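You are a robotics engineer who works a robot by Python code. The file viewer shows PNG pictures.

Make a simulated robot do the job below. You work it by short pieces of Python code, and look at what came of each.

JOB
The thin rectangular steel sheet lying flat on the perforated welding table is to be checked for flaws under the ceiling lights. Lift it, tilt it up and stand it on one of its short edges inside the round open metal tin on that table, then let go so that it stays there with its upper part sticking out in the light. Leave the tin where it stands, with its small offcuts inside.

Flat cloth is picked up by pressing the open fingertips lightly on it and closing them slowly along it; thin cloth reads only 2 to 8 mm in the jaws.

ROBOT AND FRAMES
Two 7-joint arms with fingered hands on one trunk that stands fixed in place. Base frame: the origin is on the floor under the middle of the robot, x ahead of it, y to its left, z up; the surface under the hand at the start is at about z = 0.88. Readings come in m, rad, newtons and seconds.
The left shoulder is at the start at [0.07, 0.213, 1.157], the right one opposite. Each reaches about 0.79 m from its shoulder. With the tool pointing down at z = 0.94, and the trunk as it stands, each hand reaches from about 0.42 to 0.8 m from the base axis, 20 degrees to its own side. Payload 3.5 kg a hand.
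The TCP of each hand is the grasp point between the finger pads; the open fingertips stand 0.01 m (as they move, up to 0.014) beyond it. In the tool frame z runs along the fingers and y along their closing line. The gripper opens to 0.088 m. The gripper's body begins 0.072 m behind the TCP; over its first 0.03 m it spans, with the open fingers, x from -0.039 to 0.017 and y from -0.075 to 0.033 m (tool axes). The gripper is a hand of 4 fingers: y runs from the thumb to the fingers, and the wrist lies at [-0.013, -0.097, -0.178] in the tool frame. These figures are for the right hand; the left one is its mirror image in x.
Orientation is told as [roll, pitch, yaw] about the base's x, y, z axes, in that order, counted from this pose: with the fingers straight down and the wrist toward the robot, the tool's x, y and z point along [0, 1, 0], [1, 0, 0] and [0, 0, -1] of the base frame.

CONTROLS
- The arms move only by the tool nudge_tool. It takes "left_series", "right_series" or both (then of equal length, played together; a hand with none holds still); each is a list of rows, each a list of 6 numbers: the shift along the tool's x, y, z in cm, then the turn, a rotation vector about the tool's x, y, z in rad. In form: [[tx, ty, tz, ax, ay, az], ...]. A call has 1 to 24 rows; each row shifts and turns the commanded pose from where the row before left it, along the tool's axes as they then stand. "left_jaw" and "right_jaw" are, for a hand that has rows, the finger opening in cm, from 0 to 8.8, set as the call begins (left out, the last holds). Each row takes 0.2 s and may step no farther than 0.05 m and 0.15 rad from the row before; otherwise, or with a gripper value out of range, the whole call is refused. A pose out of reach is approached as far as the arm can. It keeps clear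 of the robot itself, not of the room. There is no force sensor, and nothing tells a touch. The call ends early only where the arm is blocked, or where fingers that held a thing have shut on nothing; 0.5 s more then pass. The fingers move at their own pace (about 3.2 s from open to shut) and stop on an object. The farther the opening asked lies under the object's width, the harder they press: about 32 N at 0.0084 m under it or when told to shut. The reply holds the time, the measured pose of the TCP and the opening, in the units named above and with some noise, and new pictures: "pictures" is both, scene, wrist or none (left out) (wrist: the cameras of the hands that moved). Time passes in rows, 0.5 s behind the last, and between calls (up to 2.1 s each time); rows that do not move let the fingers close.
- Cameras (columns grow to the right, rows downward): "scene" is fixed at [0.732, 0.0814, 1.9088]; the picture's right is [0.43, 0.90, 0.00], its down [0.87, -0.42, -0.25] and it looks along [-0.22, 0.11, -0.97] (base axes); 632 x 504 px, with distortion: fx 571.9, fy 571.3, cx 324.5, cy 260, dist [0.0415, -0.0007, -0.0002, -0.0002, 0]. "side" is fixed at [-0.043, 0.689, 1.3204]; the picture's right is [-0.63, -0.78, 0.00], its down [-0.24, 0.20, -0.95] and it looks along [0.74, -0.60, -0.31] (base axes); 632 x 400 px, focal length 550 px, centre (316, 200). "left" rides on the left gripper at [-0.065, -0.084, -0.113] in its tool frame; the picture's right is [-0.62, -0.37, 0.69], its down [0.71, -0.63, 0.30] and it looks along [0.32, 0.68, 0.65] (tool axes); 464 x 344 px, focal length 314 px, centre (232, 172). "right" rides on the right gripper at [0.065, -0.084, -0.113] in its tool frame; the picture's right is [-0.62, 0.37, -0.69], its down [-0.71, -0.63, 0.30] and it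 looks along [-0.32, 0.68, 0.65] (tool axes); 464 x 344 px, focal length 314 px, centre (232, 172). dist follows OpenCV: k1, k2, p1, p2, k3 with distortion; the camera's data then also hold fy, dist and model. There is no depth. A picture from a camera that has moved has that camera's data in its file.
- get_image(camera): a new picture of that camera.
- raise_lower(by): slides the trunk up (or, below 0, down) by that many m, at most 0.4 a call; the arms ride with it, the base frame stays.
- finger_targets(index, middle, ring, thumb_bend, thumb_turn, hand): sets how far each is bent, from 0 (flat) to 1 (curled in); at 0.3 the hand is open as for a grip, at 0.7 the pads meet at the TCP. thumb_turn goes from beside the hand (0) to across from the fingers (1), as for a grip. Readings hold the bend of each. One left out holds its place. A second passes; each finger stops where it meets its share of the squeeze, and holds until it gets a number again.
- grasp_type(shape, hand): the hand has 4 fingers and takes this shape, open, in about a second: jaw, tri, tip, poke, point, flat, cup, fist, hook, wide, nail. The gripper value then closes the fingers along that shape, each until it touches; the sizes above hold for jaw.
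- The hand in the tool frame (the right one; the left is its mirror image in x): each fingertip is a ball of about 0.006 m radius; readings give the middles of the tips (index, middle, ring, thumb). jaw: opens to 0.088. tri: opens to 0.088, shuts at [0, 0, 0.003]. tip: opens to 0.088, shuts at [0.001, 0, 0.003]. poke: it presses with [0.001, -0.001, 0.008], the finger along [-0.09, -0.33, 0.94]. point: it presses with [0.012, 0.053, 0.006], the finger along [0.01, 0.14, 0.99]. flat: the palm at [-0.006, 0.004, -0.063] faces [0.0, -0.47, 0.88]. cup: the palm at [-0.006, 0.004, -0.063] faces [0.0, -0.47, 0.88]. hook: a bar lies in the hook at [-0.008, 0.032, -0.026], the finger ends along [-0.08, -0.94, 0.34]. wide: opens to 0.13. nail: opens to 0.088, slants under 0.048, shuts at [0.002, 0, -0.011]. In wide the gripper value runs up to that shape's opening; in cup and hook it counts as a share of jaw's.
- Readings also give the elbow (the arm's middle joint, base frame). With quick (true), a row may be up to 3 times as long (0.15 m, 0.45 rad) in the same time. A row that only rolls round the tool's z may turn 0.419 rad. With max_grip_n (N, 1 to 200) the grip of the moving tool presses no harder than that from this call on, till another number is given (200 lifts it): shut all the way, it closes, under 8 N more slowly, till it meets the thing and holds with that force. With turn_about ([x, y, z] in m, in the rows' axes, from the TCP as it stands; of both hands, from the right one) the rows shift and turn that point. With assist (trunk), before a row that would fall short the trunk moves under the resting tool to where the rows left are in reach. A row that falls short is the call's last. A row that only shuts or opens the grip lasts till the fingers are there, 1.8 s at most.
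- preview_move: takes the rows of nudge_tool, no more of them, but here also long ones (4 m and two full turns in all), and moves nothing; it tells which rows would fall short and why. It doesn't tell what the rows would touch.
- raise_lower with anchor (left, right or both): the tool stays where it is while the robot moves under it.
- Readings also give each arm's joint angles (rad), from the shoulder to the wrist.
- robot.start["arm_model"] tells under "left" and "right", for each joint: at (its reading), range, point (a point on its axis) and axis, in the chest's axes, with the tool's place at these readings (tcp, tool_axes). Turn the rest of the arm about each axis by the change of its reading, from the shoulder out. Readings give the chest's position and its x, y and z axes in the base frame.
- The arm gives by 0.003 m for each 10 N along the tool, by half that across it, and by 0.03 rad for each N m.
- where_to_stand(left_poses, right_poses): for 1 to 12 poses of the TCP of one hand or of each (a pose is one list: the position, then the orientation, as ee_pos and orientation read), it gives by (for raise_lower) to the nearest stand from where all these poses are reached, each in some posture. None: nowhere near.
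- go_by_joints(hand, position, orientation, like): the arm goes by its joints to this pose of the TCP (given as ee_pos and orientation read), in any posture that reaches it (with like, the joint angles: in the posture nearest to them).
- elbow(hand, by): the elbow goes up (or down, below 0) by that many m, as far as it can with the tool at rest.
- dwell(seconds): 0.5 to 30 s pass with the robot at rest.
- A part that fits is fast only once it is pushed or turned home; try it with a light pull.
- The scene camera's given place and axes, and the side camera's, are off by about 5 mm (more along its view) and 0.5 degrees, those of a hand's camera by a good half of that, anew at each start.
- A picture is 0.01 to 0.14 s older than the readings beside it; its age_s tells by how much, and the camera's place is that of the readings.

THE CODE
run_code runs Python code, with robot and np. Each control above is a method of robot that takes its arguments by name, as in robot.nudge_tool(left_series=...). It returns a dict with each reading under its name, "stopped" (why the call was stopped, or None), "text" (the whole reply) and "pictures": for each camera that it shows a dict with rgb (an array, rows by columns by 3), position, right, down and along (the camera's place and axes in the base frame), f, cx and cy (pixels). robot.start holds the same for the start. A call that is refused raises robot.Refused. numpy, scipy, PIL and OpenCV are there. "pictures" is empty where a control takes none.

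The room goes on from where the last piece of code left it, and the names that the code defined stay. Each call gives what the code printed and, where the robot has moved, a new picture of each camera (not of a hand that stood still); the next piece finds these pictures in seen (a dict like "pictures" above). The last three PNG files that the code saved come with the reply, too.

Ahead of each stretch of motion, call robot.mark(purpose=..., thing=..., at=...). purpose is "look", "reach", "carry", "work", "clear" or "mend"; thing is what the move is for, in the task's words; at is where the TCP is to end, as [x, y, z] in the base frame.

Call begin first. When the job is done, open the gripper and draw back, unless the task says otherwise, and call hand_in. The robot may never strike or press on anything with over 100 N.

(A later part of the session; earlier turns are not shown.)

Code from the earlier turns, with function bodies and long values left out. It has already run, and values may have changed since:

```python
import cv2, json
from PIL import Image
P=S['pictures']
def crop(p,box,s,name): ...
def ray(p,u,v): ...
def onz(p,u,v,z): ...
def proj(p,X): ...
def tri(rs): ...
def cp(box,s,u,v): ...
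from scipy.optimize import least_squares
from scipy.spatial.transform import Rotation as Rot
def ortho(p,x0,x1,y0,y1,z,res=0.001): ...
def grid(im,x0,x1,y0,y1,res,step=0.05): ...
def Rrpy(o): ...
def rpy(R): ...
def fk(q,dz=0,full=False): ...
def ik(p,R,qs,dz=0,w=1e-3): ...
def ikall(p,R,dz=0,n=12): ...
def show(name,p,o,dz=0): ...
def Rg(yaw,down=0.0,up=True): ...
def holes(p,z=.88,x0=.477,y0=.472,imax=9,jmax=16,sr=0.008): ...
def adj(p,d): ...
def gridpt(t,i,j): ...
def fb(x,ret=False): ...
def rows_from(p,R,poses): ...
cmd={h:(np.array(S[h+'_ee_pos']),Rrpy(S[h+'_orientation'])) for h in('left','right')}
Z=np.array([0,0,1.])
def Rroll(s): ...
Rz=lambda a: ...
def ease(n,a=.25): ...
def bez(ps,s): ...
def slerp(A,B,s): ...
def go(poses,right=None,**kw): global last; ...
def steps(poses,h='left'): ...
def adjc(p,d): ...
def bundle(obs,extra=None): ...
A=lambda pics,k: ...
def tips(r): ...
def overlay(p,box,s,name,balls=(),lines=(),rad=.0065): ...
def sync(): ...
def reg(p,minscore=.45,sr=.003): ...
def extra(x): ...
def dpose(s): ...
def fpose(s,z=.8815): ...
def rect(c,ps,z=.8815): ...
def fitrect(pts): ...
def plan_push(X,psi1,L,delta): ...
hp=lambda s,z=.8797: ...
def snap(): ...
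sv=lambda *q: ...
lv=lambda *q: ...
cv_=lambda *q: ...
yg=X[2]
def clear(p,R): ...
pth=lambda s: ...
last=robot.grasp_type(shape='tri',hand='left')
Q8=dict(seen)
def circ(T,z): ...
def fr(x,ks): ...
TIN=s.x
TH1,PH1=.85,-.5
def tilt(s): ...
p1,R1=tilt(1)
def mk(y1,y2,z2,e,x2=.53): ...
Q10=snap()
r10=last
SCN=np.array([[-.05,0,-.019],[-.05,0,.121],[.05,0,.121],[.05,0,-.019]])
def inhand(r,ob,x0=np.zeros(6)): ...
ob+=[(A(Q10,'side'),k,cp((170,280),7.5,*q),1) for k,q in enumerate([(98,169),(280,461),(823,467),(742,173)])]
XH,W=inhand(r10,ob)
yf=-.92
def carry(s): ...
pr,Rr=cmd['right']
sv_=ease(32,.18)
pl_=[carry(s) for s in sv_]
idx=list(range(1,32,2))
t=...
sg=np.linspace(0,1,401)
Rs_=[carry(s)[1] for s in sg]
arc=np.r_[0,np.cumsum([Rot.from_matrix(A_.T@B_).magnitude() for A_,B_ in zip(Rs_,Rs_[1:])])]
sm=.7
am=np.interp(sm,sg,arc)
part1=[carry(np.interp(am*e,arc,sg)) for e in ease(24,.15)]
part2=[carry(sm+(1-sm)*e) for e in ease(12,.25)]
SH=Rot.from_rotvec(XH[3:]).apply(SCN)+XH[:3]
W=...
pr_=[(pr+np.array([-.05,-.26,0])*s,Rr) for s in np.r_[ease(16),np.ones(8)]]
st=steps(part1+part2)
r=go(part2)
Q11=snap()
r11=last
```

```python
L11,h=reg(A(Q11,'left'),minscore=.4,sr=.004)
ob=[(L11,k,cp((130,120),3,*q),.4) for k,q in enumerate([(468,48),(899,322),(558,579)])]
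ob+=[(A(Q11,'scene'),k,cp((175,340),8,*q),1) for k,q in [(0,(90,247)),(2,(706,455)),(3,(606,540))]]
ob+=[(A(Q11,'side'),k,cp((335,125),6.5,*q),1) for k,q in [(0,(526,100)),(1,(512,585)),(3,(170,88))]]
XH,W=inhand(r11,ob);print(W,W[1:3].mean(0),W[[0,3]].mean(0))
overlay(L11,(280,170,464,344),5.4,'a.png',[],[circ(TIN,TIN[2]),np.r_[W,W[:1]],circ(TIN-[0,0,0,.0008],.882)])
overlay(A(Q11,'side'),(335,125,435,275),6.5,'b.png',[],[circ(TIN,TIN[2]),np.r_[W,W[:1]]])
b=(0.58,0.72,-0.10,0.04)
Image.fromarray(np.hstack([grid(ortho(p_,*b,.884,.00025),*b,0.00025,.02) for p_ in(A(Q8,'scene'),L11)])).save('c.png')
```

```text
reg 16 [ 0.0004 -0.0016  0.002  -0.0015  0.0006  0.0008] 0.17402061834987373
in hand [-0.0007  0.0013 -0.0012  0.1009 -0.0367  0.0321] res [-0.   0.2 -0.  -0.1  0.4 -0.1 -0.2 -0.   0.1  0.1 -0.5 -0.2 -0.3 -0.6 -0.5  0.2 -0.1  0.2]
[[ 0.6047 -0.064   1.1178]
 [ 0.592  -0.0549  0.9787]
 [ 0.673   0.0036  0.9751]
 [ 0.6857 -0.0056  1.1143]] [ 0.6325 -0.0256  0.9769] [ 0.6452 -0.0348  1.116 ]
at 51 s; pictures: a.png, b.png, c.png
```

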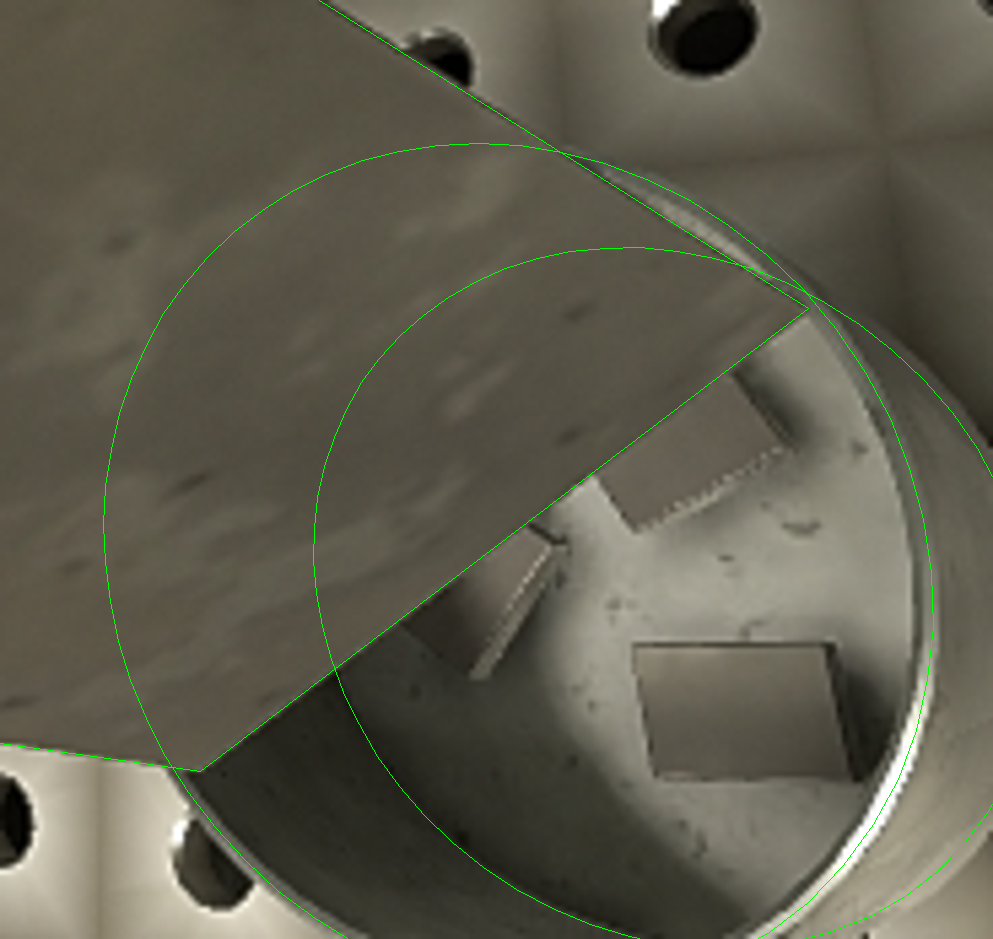

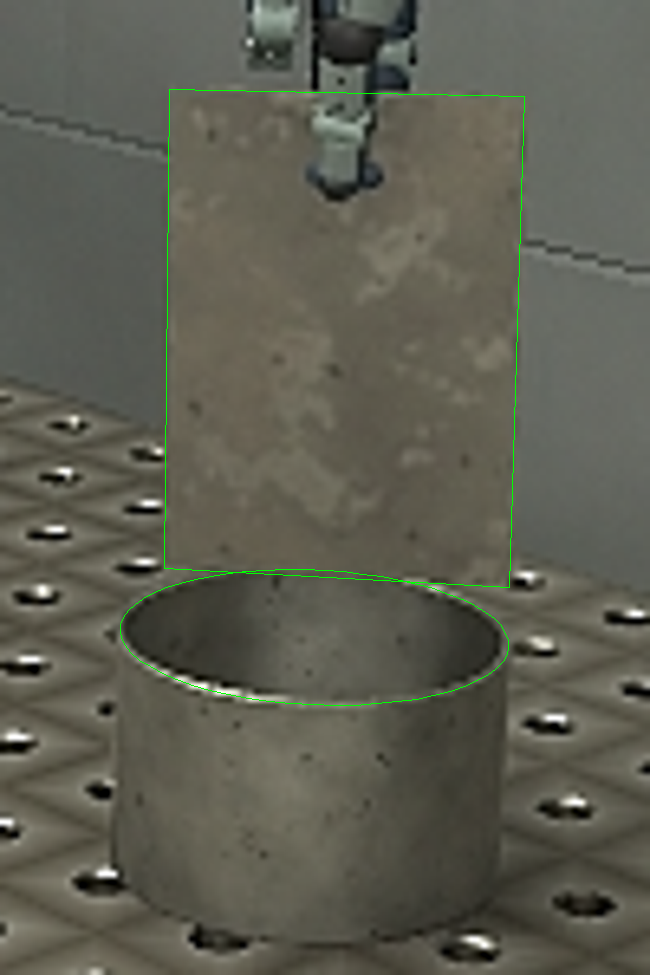

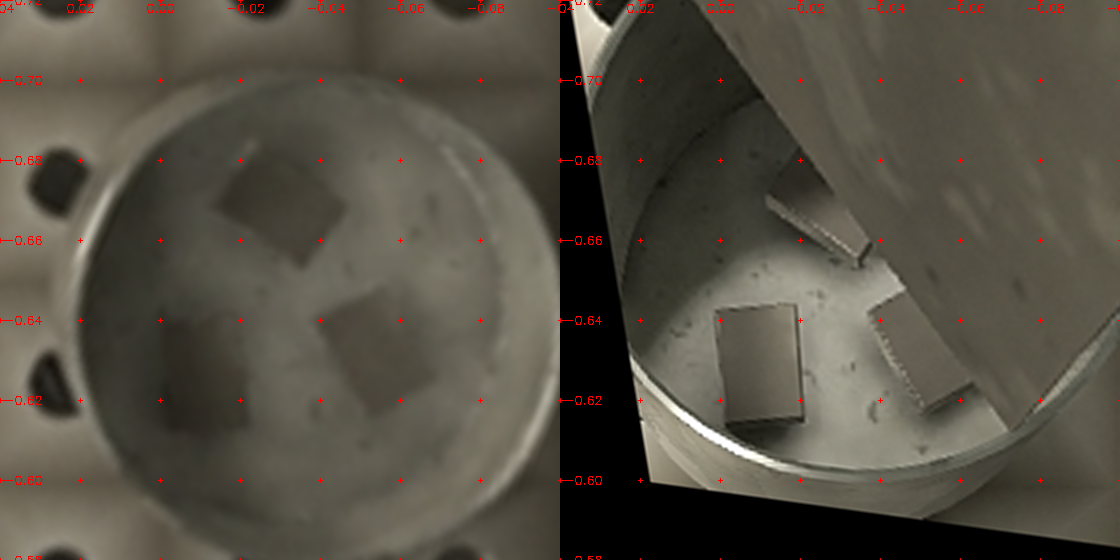

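```python
TC=np.array([.645,-.0307,0]);ps_=-.93;eu=np.array([np.cos(ps_),np.sin(ps_),0]);ew=np.array([-eu[1],eu[0],0])
def hand_for(u,z,lean,xh,w=0):
    # lean<0: top toward the thumb side
    Rsht=Rrpy([0,lean,ps_]);Rh_=Rot.from_rotvec(xh[3:]).as_matrix()
    R=Rsht@Rh_.T;p=TC+u*eu+w*ew+z*Z-R@(Rh_@np.array([0,0,.121])+xh[:3])
    return p-ERR[0],ERR[1].T@R
def seterr():
    global ERR;ERR=(np.array(last['left_ee_pos'])-cmd['left'][0],Rrpy(last['left_orientation'])@cmd['left'][1].T)
seterr();xh=XH.copy();xh[3]=.12
p0,Rs=cmd['left'];pa,Ra_=hand_for(-.004,.965,0,xh)
poses=[(p0+(pa-p0)*np.array([s,s,s*s]),slerp(Rs,Ra_,s)) for s in(.12,.38,.68,.9,1)]+[hand_for(-.004,z,0,xh) for z in(.96,.955,.951,.949)]
print(steps(poses),pa)
robot.mark(purpose='carry',thing='steel sheet',at=poses[-1][0].tolist())
r=go(poses)
def predict(xh): return np.array(last['left_ee_pos'])+(Rot.from_rotvec(xh[3:]).apply(SCN)+xh[:3])@Rrpy(last['left_orientation']).T
Q12=snap();W=predict(xh);L12,h=reg(A(Q12,'left'),minscore=.4,sr=.004)
overlay(L12,(130,120,464,344),3,'a.png',[],[circ(TIN,TIN[2]),np.r_[W,W[:1]]])
overlay(A(Q12,'side'),(335,125,435,275),6.5,'b.png',[],[np.r_[W,W[:1]]])
overlay(A(Q12,'scene'),(175,340,290,450),8,'c.png',[],[circ(TIN,TIN[2]),np.r_[W,W[:1]]])
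```

```text
(np.float64(0.5000000000000115), np.float64(0.03950796458758698)) [ 0.644  -0.023   1.0867]
time_s: 53.3
left_ee_pos: [0.6432, -0.0273, 1.0681]
left_orientation: [0.038, -0.123, -0.906]
left_finger_gap: 0.0
left_shape: tri
left_bend: [0.71, 0.71, 1.0, 0.72, 1.0]
left_fingertips: [[-0.0069, 0.0038, 0.0033], [0.0069, 0.0039, 0.0032], [0.0209, -0.0041, -0.0564], [0.0, -0.0028, 0.0021]]
left_joint angles: [2.274, -0.154, 0.15, 1.103, -0.475, -0.457, -0.34]
left_elbow: [0.3096, 0.1634, 1.3205]
right_ee_pos: [0.4616, -0.2707, 1.2416]
right_orientation: [0.001, 0.002, 0.001]
right_finger_gap: 0.0875
right_shape: jaw
right_bend: [0.3, 0.3, 0.3, 0.3, 0.97]
right_fingertips: [[0.0053, 0.0488, 0.0018], [-0.0091, 0.0504, 0.0027], [-0.0234, 0.0495, -0.0001], [0.0005, -0.0499, 0.0009]]
right_joint angles: [2.936, 0.728, 0.862, 1.737, 1.3, -0.475, -0.686]
right_elbow: [0.1354, -0.3924, 1.3802]
left joints allow a turn about the tool's z of: [0.524, -0.349]
trunk travel left (down, up): [-0.72, 0.12]
chest position: [0.0034, -0.0018, 1.157]
chest axes: [[1.0, 0.0, -0.0034], [0.0, 1.0, 0.0012], [0.0034, -0.0012, 1.0]]
stopped None cmd [ 0.644  -0.023   1.0707] err [-0.0008 -0.0043 -0.0026] [ 0.0066 -0.0027 -0.0016]
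reg 13 [ 0.0001 -0.0017  0.0021 -0.0015  0.0008  0.0008] 0.13774801502376063
at 53 s; pictures: scene, left, side, a.png, b.png, c.png
```

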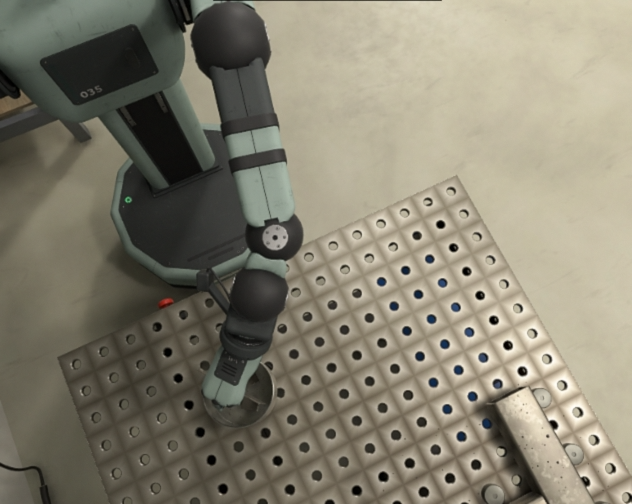

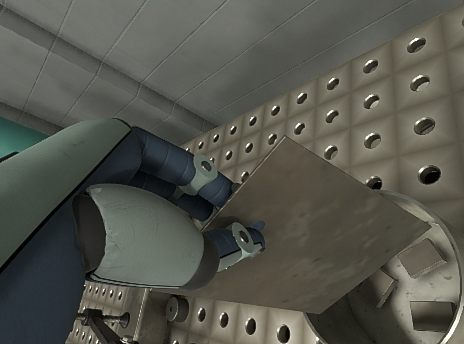

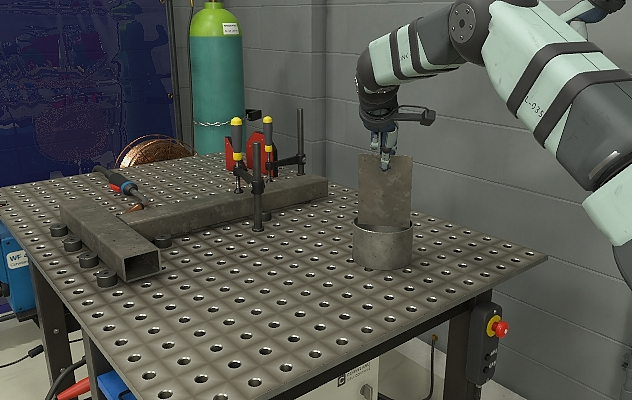

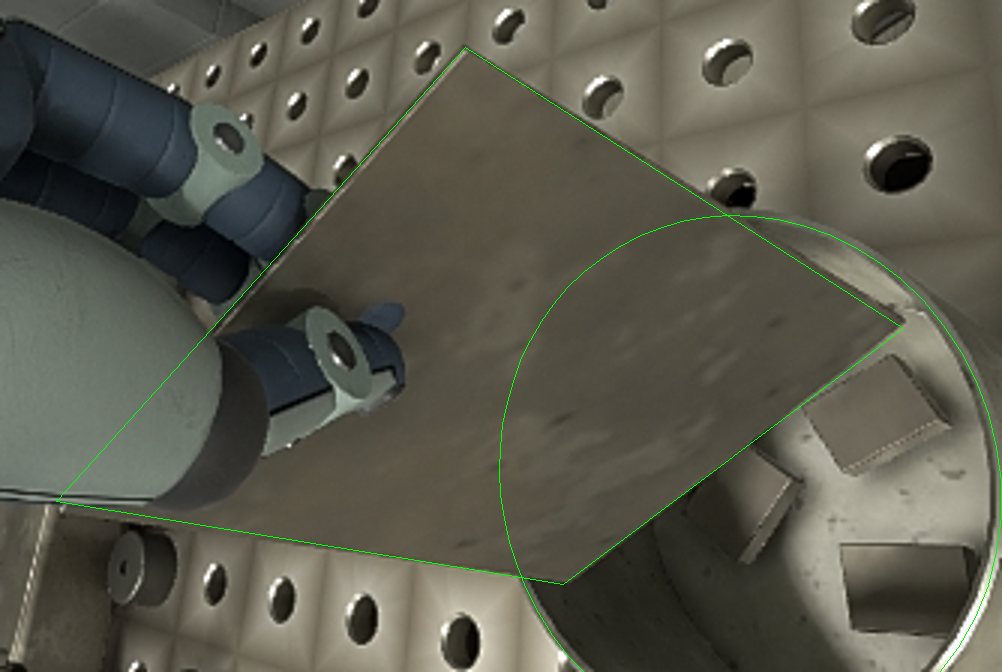

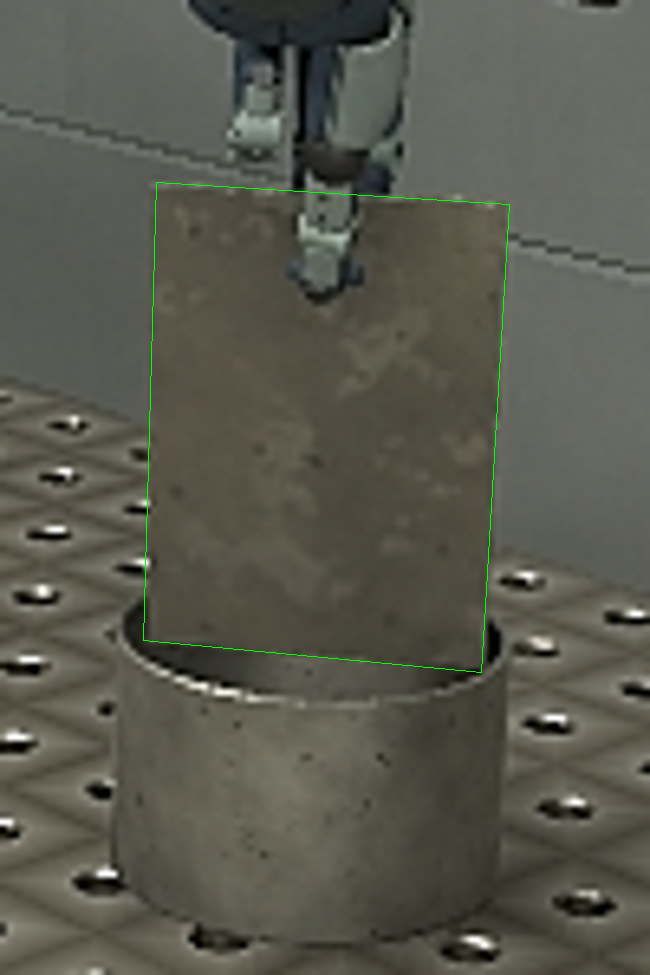

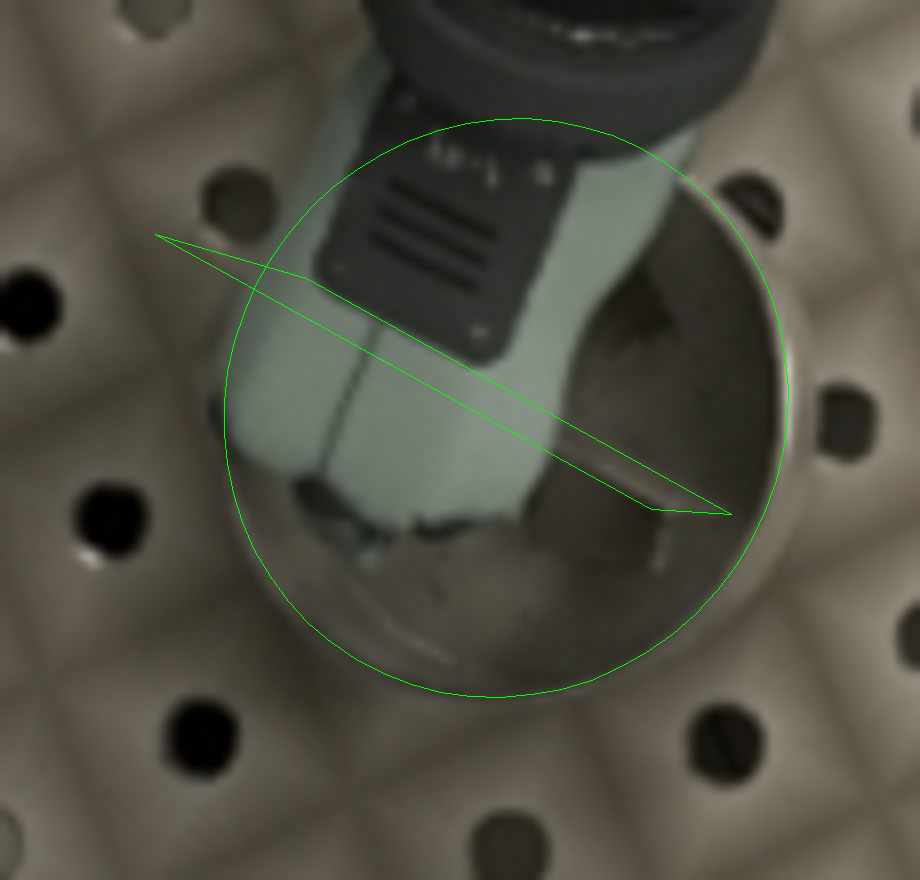

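```python
seterr()
def down(s):
    x_=xh.copy();x_[3]=.12+.015*s
    return hand_for(-.004-.001*s,.949+(.8835-.949)*s,-.19*s,x_)
poses=[down(s) for s in ease(11,.3)]
print(steps(poses))
robot.mark(purpose='carry',thing='steel sheet',at=poses[-1][0].tolist())
r=go(poses)
xh[3]=.135
Q13=snap();W=predict(xh);L13,h=reg(A(Q13,'left'),minscore=.4,sr=.004);print(W)
overlay(L13,(130,120,464,344),3,'a.png',[],[circ(TIN,TIN[2]),np.r_[W,W[:1]]])
overlay(A(Q13,'side'),(335,175,435,275),9,'b.png',[],[np.r_[W,W[:1]]])
overlay(A(Q13,'scene'),(175,340,290,450),8,'c.png',[],[circ(TIN,TIN[2]),np.r_[W,W[:1]]])
```

```text
(np.float64(0.9400886122607229), np.float64(0.026622649485977836))
time_s: 56.0
left_ee_pos: [0.627, -0.0063, 0.9999]
left_orientation: [0.025, -0.32, -0.894]
left_finger_gap: 0.0
left_shape: tri
left_bend: [0.71, 0.71, 1.0, 0.73, 1.0]
left_fingertips: [[-0.0069, 0.0038, 0.0033], [0.0069, 0.0039, 0.0032], [0.0209, -0.0041, -0.0564], [0.0, -0.0028, 0.0021]]
left_joint angles: [2.231, -0.072, 0.108, 1.419, -0.565, -0.01, -0.543]
left_elbow: [0.3183, 0.1871, 1.3155]
right_ee_pos: [0.4618, -0.2705, 1.2416]
right_orientation: [0.001, 0.002, 0.001]
right_finger_gap: 0.0875
right_shape: jaw
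right_bend: [0.3, 0.3, 0.3, 0.3, 0.97]
right_fingertips: [[0.0053, 0.0488, 0.0018], [-0.0091, 0.0504, 0.0027], [-0.0234, 0.0495, -0.0001], [0.0005, -0.0499, 0.0009]]
right_joint angles: [2.936, 0.728, 0.862, 1.737, 1.3, -0.475, -0.686]
right_elbow: [0.1354, -0.3924, 1.3802]
left joints allow a turn about the tool's z of: [1.047, -1.047]
trunk travel left (down, up): [-0.72, 0.12]
chest position: [0.0035, -0.0016, 1.157]
chest axes: [[1.0, 0.0, -0.0035], [0.0, 1.0, 0.0009], [0.0035, -0.0009, 1.0]]
stopped None cmd [ 0.6292 -0.003   1.0034] err [-0.0022 -0.0033 -0.0035] [0.0086 0.0035 0.002 ]
reg 9 [ 0.0005 -0.0004  0.001   0.0003 -0.0015 -0.    ] 0.09323738963847482
[[ 0.585  -0.0346  1.0203]
 [ 0.6    -0.0555  0.8826]
 [ 0.68    0.0046  0.8823]
 [ 0.665   0.0254  1.0199]]
at 56 s; pictures: scene, left, side, a.png, b.png, c.png
```

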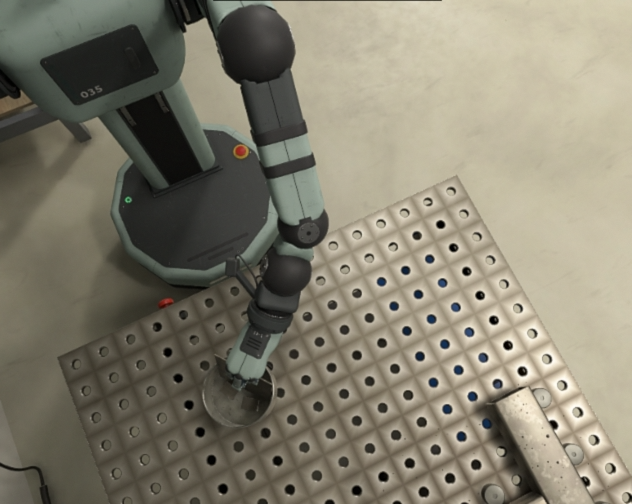

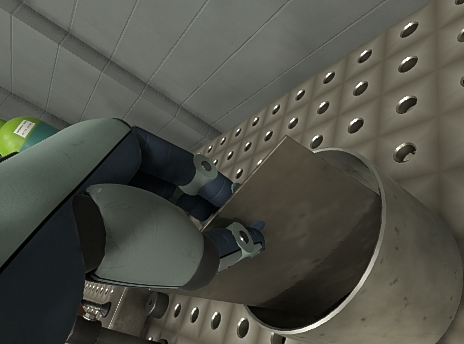

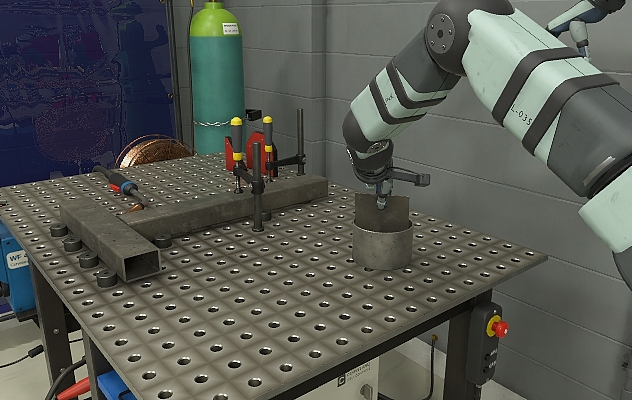

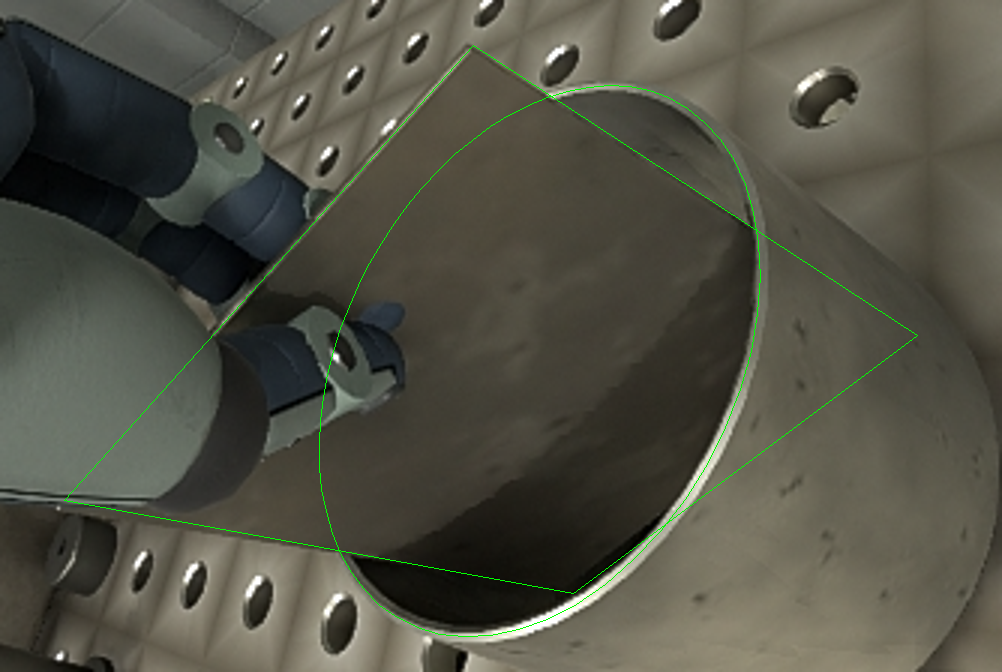

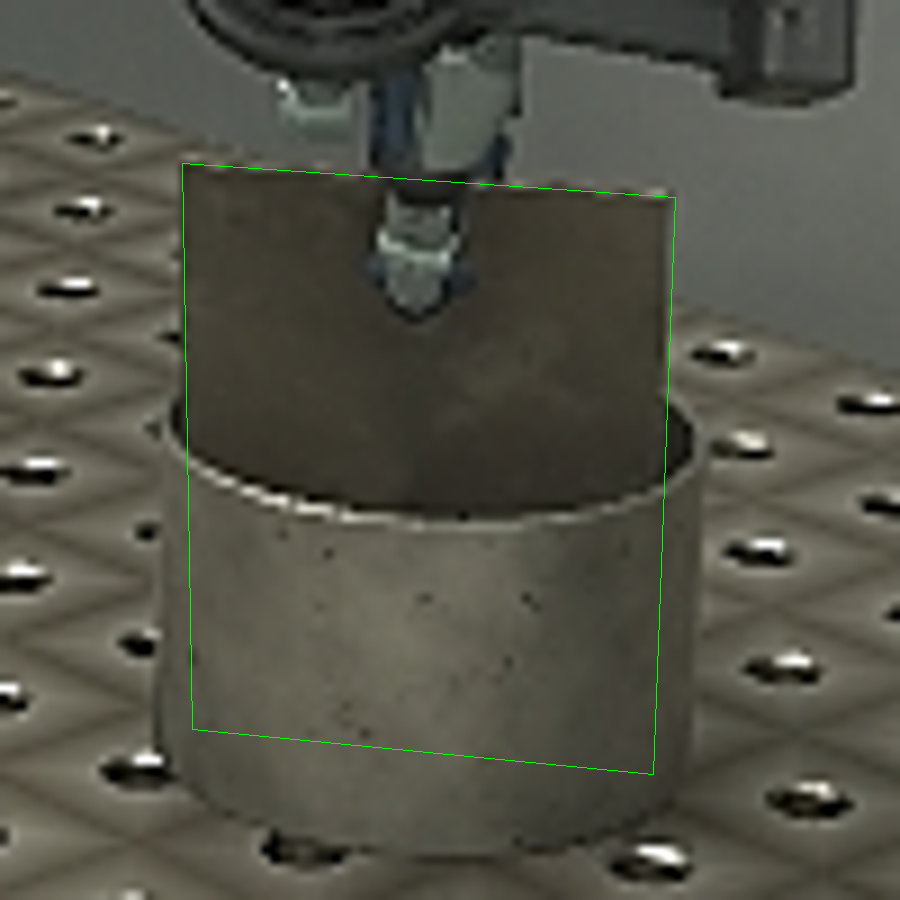

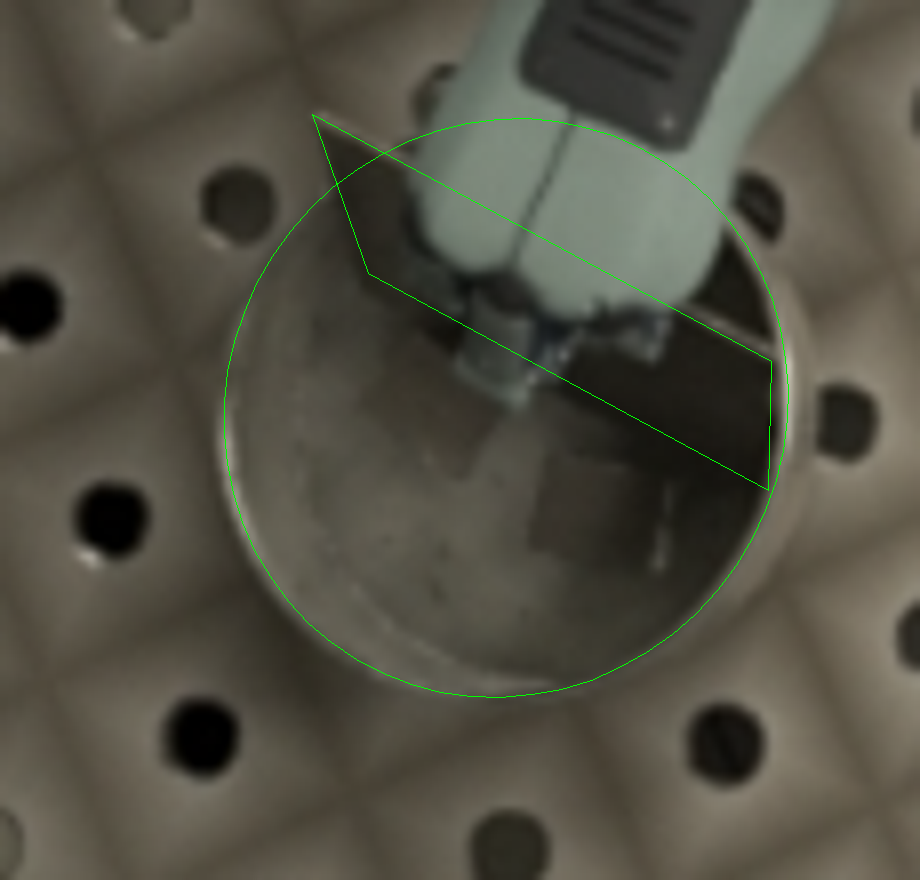

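```python
p0,Rs=cmd['left'];upd=Z*np.cos(.23)-eu*np.sin(.23)
pend=np.array([.55,.13,1.16])
robot.mark(purpose='clear',thing='steel sheet',at=pend.tolist())
r=go([(p0,Rs)],left_jaw=3.6)
assert r['left_finger_gap']>.028
poses=[(bez([p0,p0+.06*upd,p0+.12*upd,pend],s),Rs) for s in ease(11,.35)]
print(steps(poses))
r=go(poses)
Q14=snap()
overlay(A(Q14,'side'),(335,175,435,275),9,'b.png',[],[])
overlay(A(Q14,'scene'),(175,340,290,450),8,'c.png',[],[circ(TIN,TIN[2])])
crop(Q14['left'],(130,60,464,344),3,'a.png')
```

```text
time_s: 57.6
left_ee_pos: [0.6265, -0.0064, 1.0002]
left_orientation: [0.025, -0.32, -0.896]
left_finger_gap: 0.0365
left_shape: tri
left_bend: [0.54, 0.54, 0.95, 0.53, 1.0]
left_fingertips: [[-0.0078, 0.0237, 0.0031], [0.0072, 0.024, 0.0026], [0.0209, -0.0062, -0.0466], [0.0002, -0.0247, 0.0016]]
left_joint angles: [2.232, -0.072, 0.108, 1.419, -0.567, -0.01, -0.543]
left_elbow: [0.3183, 0.1871, 1.3155]
right_ee_pos: [0.4615, -0.2705, 1.2416]
right_orientation: [0.001, 0.002, 0.001]
right_finger_gap: 0.0875
right_shape: jaw
right_bend: [0.3, 0.3, 0.3, 0.3, 0.97]
right_fingertips: [[0.0053, 0.0488, 0.0018], [-0.0091, 0.0504, 0.0027], [-0.0234, 0.0495, -0.0001], [0.0005, -0.0499, 0.0009]]
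right_joint angles: [2.936, 0.728, 0.862, 1.737, 1.3, -0.475, -0.686]
right_elbow: [0.137, -0.3943, 1.3798]
left joints allow a turn about the tool's z of: [1.047, -1.047]
trunk travel left (down, up): [-0.72, 0.12]
chest position: [0.0031, -0.0016, 1.157]
chest axes: [[1.0, 0.0, -0.0031], [0.0, 1.0, 0.0009], [0.0031, -0.0009, 1.0]]
stopped None cmd [ 0.6292 -0.003   1.0034] err [-0.0027 -0.0034 -0.0032] [0.0086 0.0035 0.    ]
(np.float64(3.5934457785685154), np.float64(0.0))
time_s: 60.2
left_ee_pos: [0.5474, 0.1277, 1.1588]
left_orientation: [0.025, -0.322, -0.896]
left_finger_gap: 0.0365
left_shape: tri
left_bend: [0.54, 0.54, 0.95, 0.52, 1.0]
left_fingertips: [[-0.0078, 0.0237, 0.0031], [0.0072, 0.024, 0.0026], [0.0209, -0.0062, -0.0466], [0.0002, -0.0247, 0.0016]]
left_joint angles: [2.763, 0.171, -0.122, 1.74, -0.75, -0.325, -0.604]
left_elbow: [0.2002, 0.2657, 1.4167]
right_ee_pos: [0.4612, -0.269, 1.242]
right_orientation: [0.001, 0.002, 0.001]
right_finger_gap: 0.0875
right_shape: jaw
right_bend: [0.3, 0.3, 0.3, 0.3, 0.97]
right_fingertips: [[0.0053, 0.0488, 0.0018], [-0.0091, 0.0504, 0.0027], [-0.0234, 0.0495, -0.0001], [0.0005, -0.0499, 0.0009]]
right_joint angles: [2.932, 0.728, 0.86, 1.735, 1.299, -0.473, -0.686]
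right_elbow: [0.1378, -0.3933, 1.3857]
left joints allow a turn about the tool's z of: [1.047, -1.047]
trunk travel left (down, up): [-0.72, 0.12]
chest position: [0.0034, 0.0009, 1.1565]
chest axes: [[1.0, 0.0, -0.0026], [0.0, 1.0, 0.0003], [0.0026, -0.0003, 1.0]]
stopped None cmd [0.55 0.13 1.16] err [-0.0026 -0.0023 -0.0012] [0.007  0.0022 0.    ]
at 60 s; pictures: scene, left, side, b.png, c.png, a.png
```

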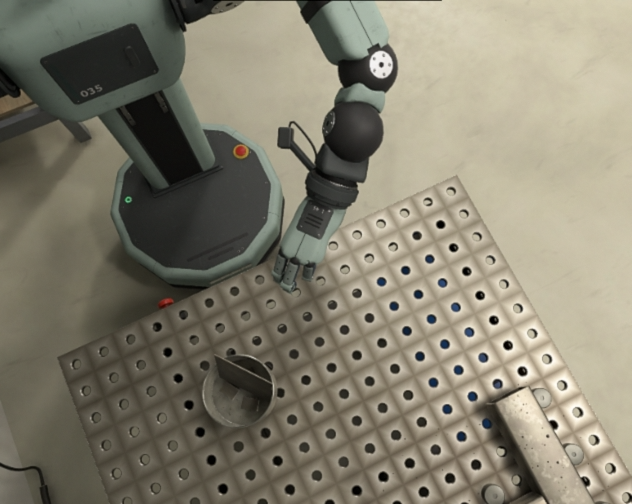

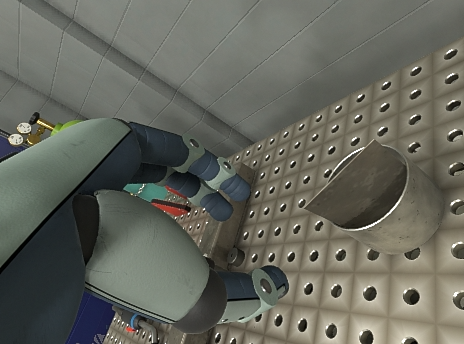

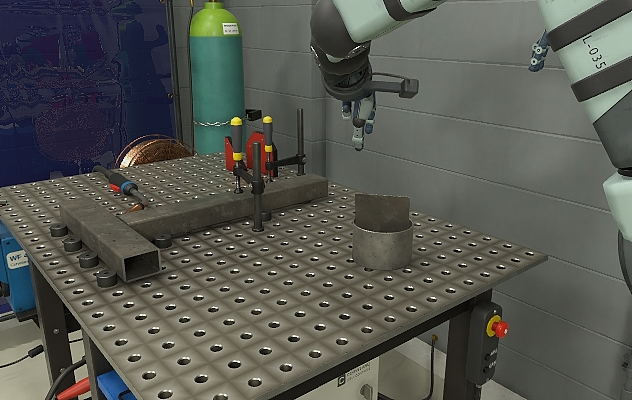

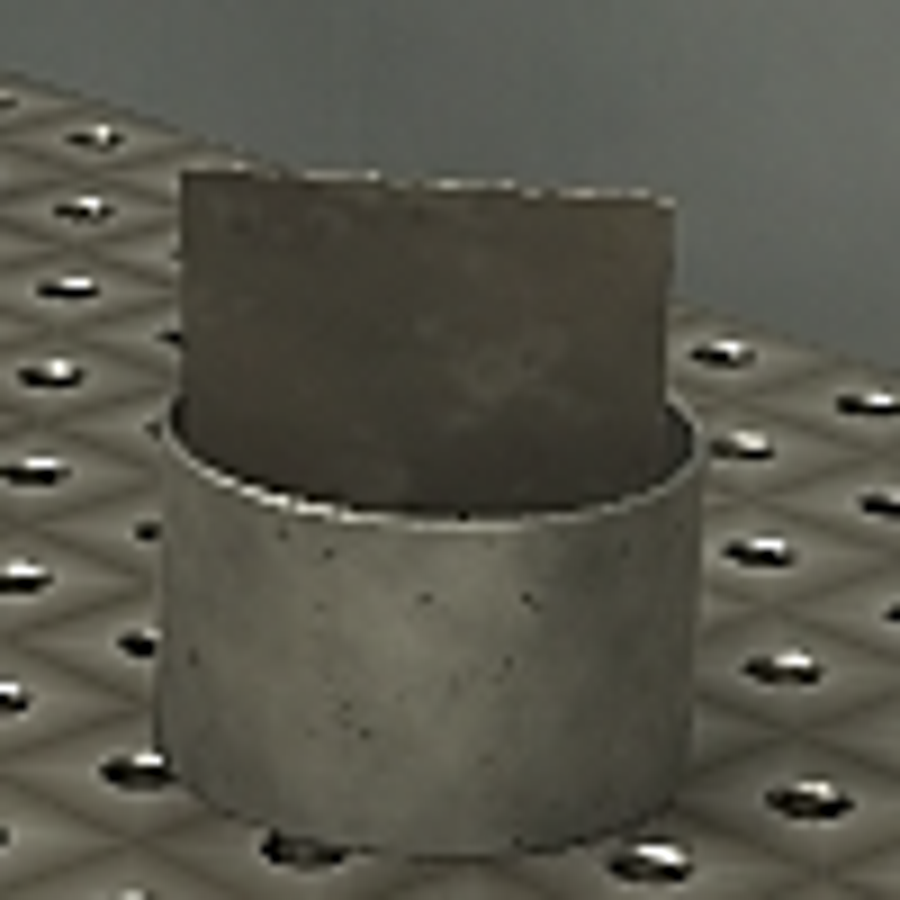

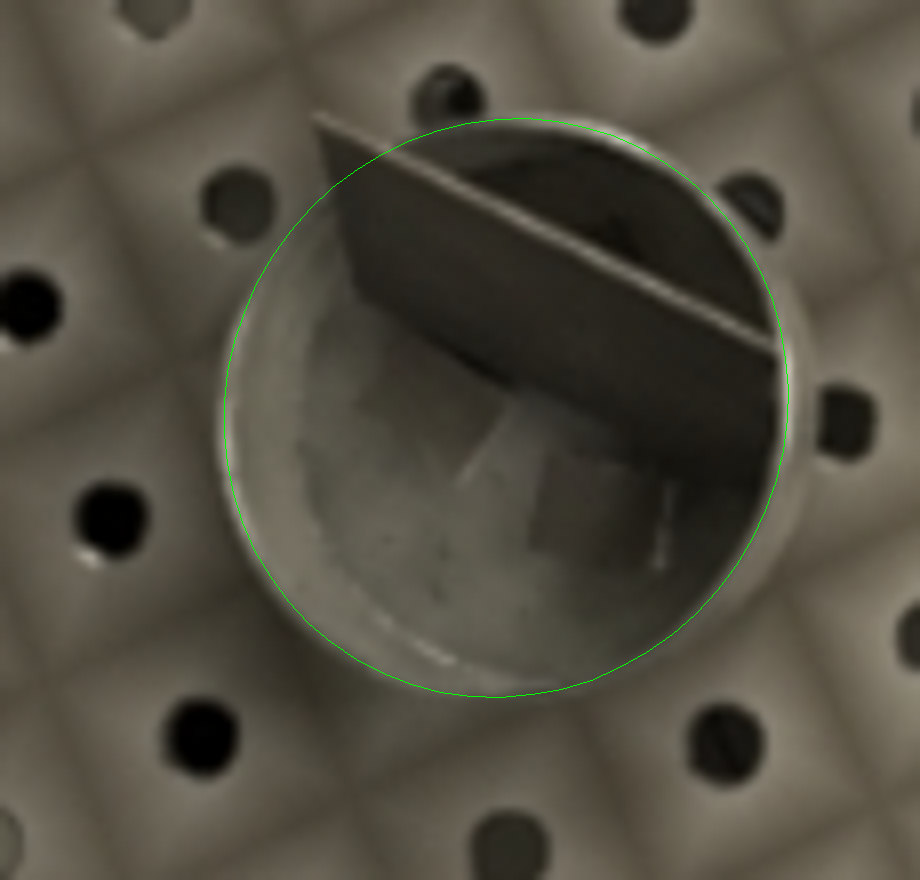

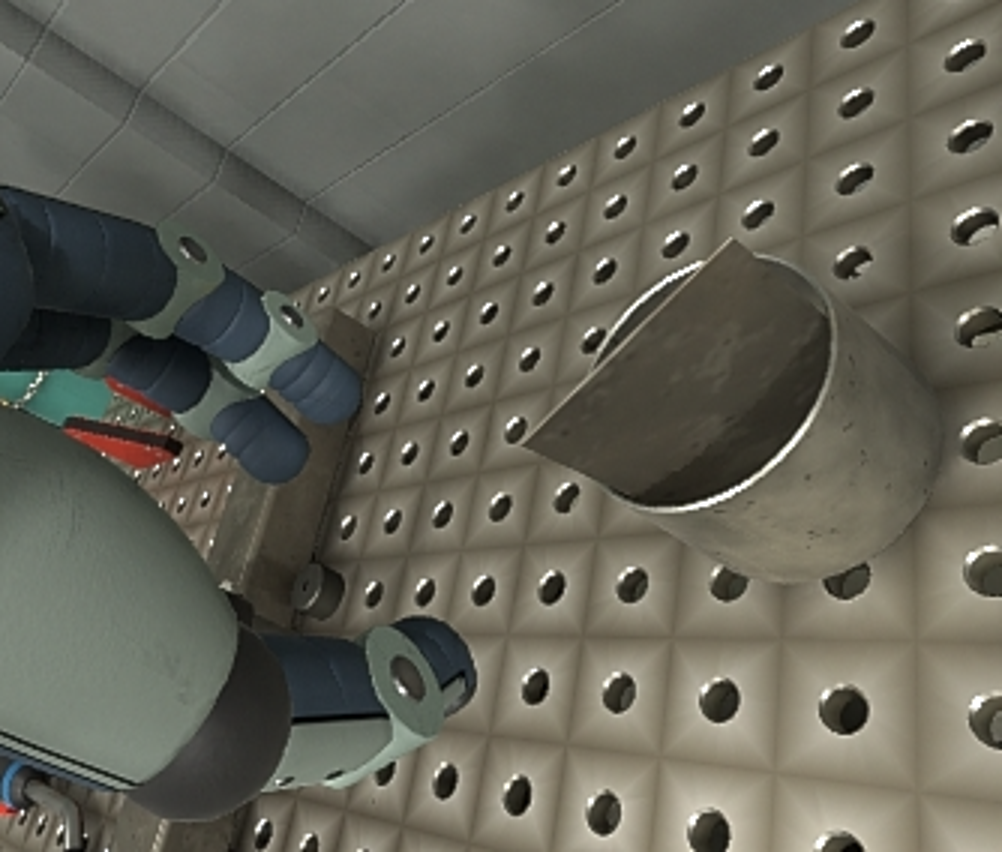

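```python
Q15=snap()
T0=tri([ray(A(Q14,'scene'),*cp((175,340),8,313,116)),ray(A(Q14,'side'),*cp((335,175),9,674,200)),ray(A(Q14,'left'),*cp((130,60),3,733,238))])[0]
T1=tri([ray(A(Q14,'scene'),*cp((175,340),8,779,350)),ray(A(Q14,'side'),*cp((335,175),9,180,166)),ray(A(Q14,'left'),*cp((130,60),3,522,445))])[0]
B0=onz(A(Q14,'scene'),*cp((175,340),8,357,292),.882)
print(T0,T1,'width',np.linalg.norm(T0-T1),'above rim',T0[2]-TIN[2],'lean deg',np.degrees(np.arctan2(np.linalg.norm((T0-B0)[:2]),(T0-B0)[2])))
Image.fromarray(cv2.resize(np.hstack([q['scene']['rgb'][340:440,190:290] for q in (P,Q14,Q15)]),None,fx=4,fy=4,interpolation=cv2.INTER_CUBIC)).point(lambda v:int(255*(v/255)**.65)).save('a.png')
```

```text
[ 0.5851 -0.0344  1.019 ] [0.6635 0.0278 1.0193] width 0.10006702812132337 above rim 0.0642602830061082 lean deg 12.53354467289206
at 60 s; pictures: a.png
```

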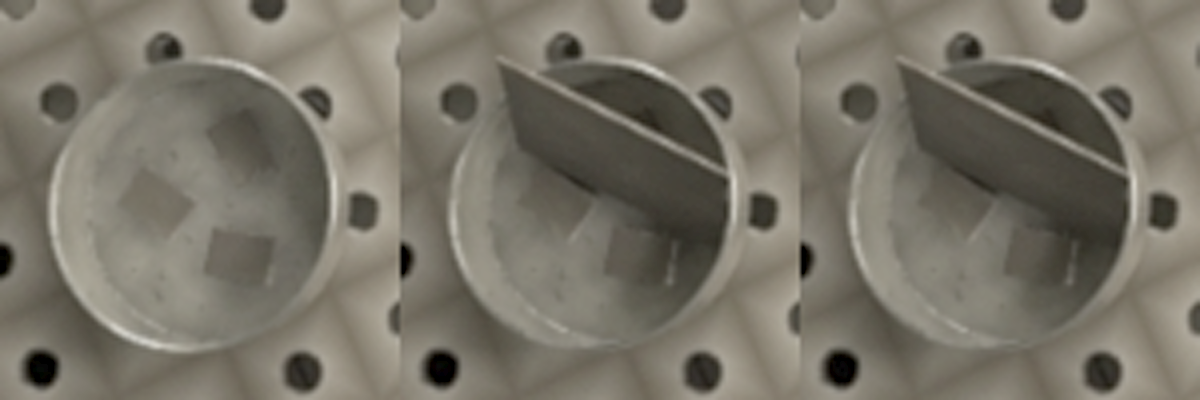

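Request:
hand_in()

```text
Handed in.
```

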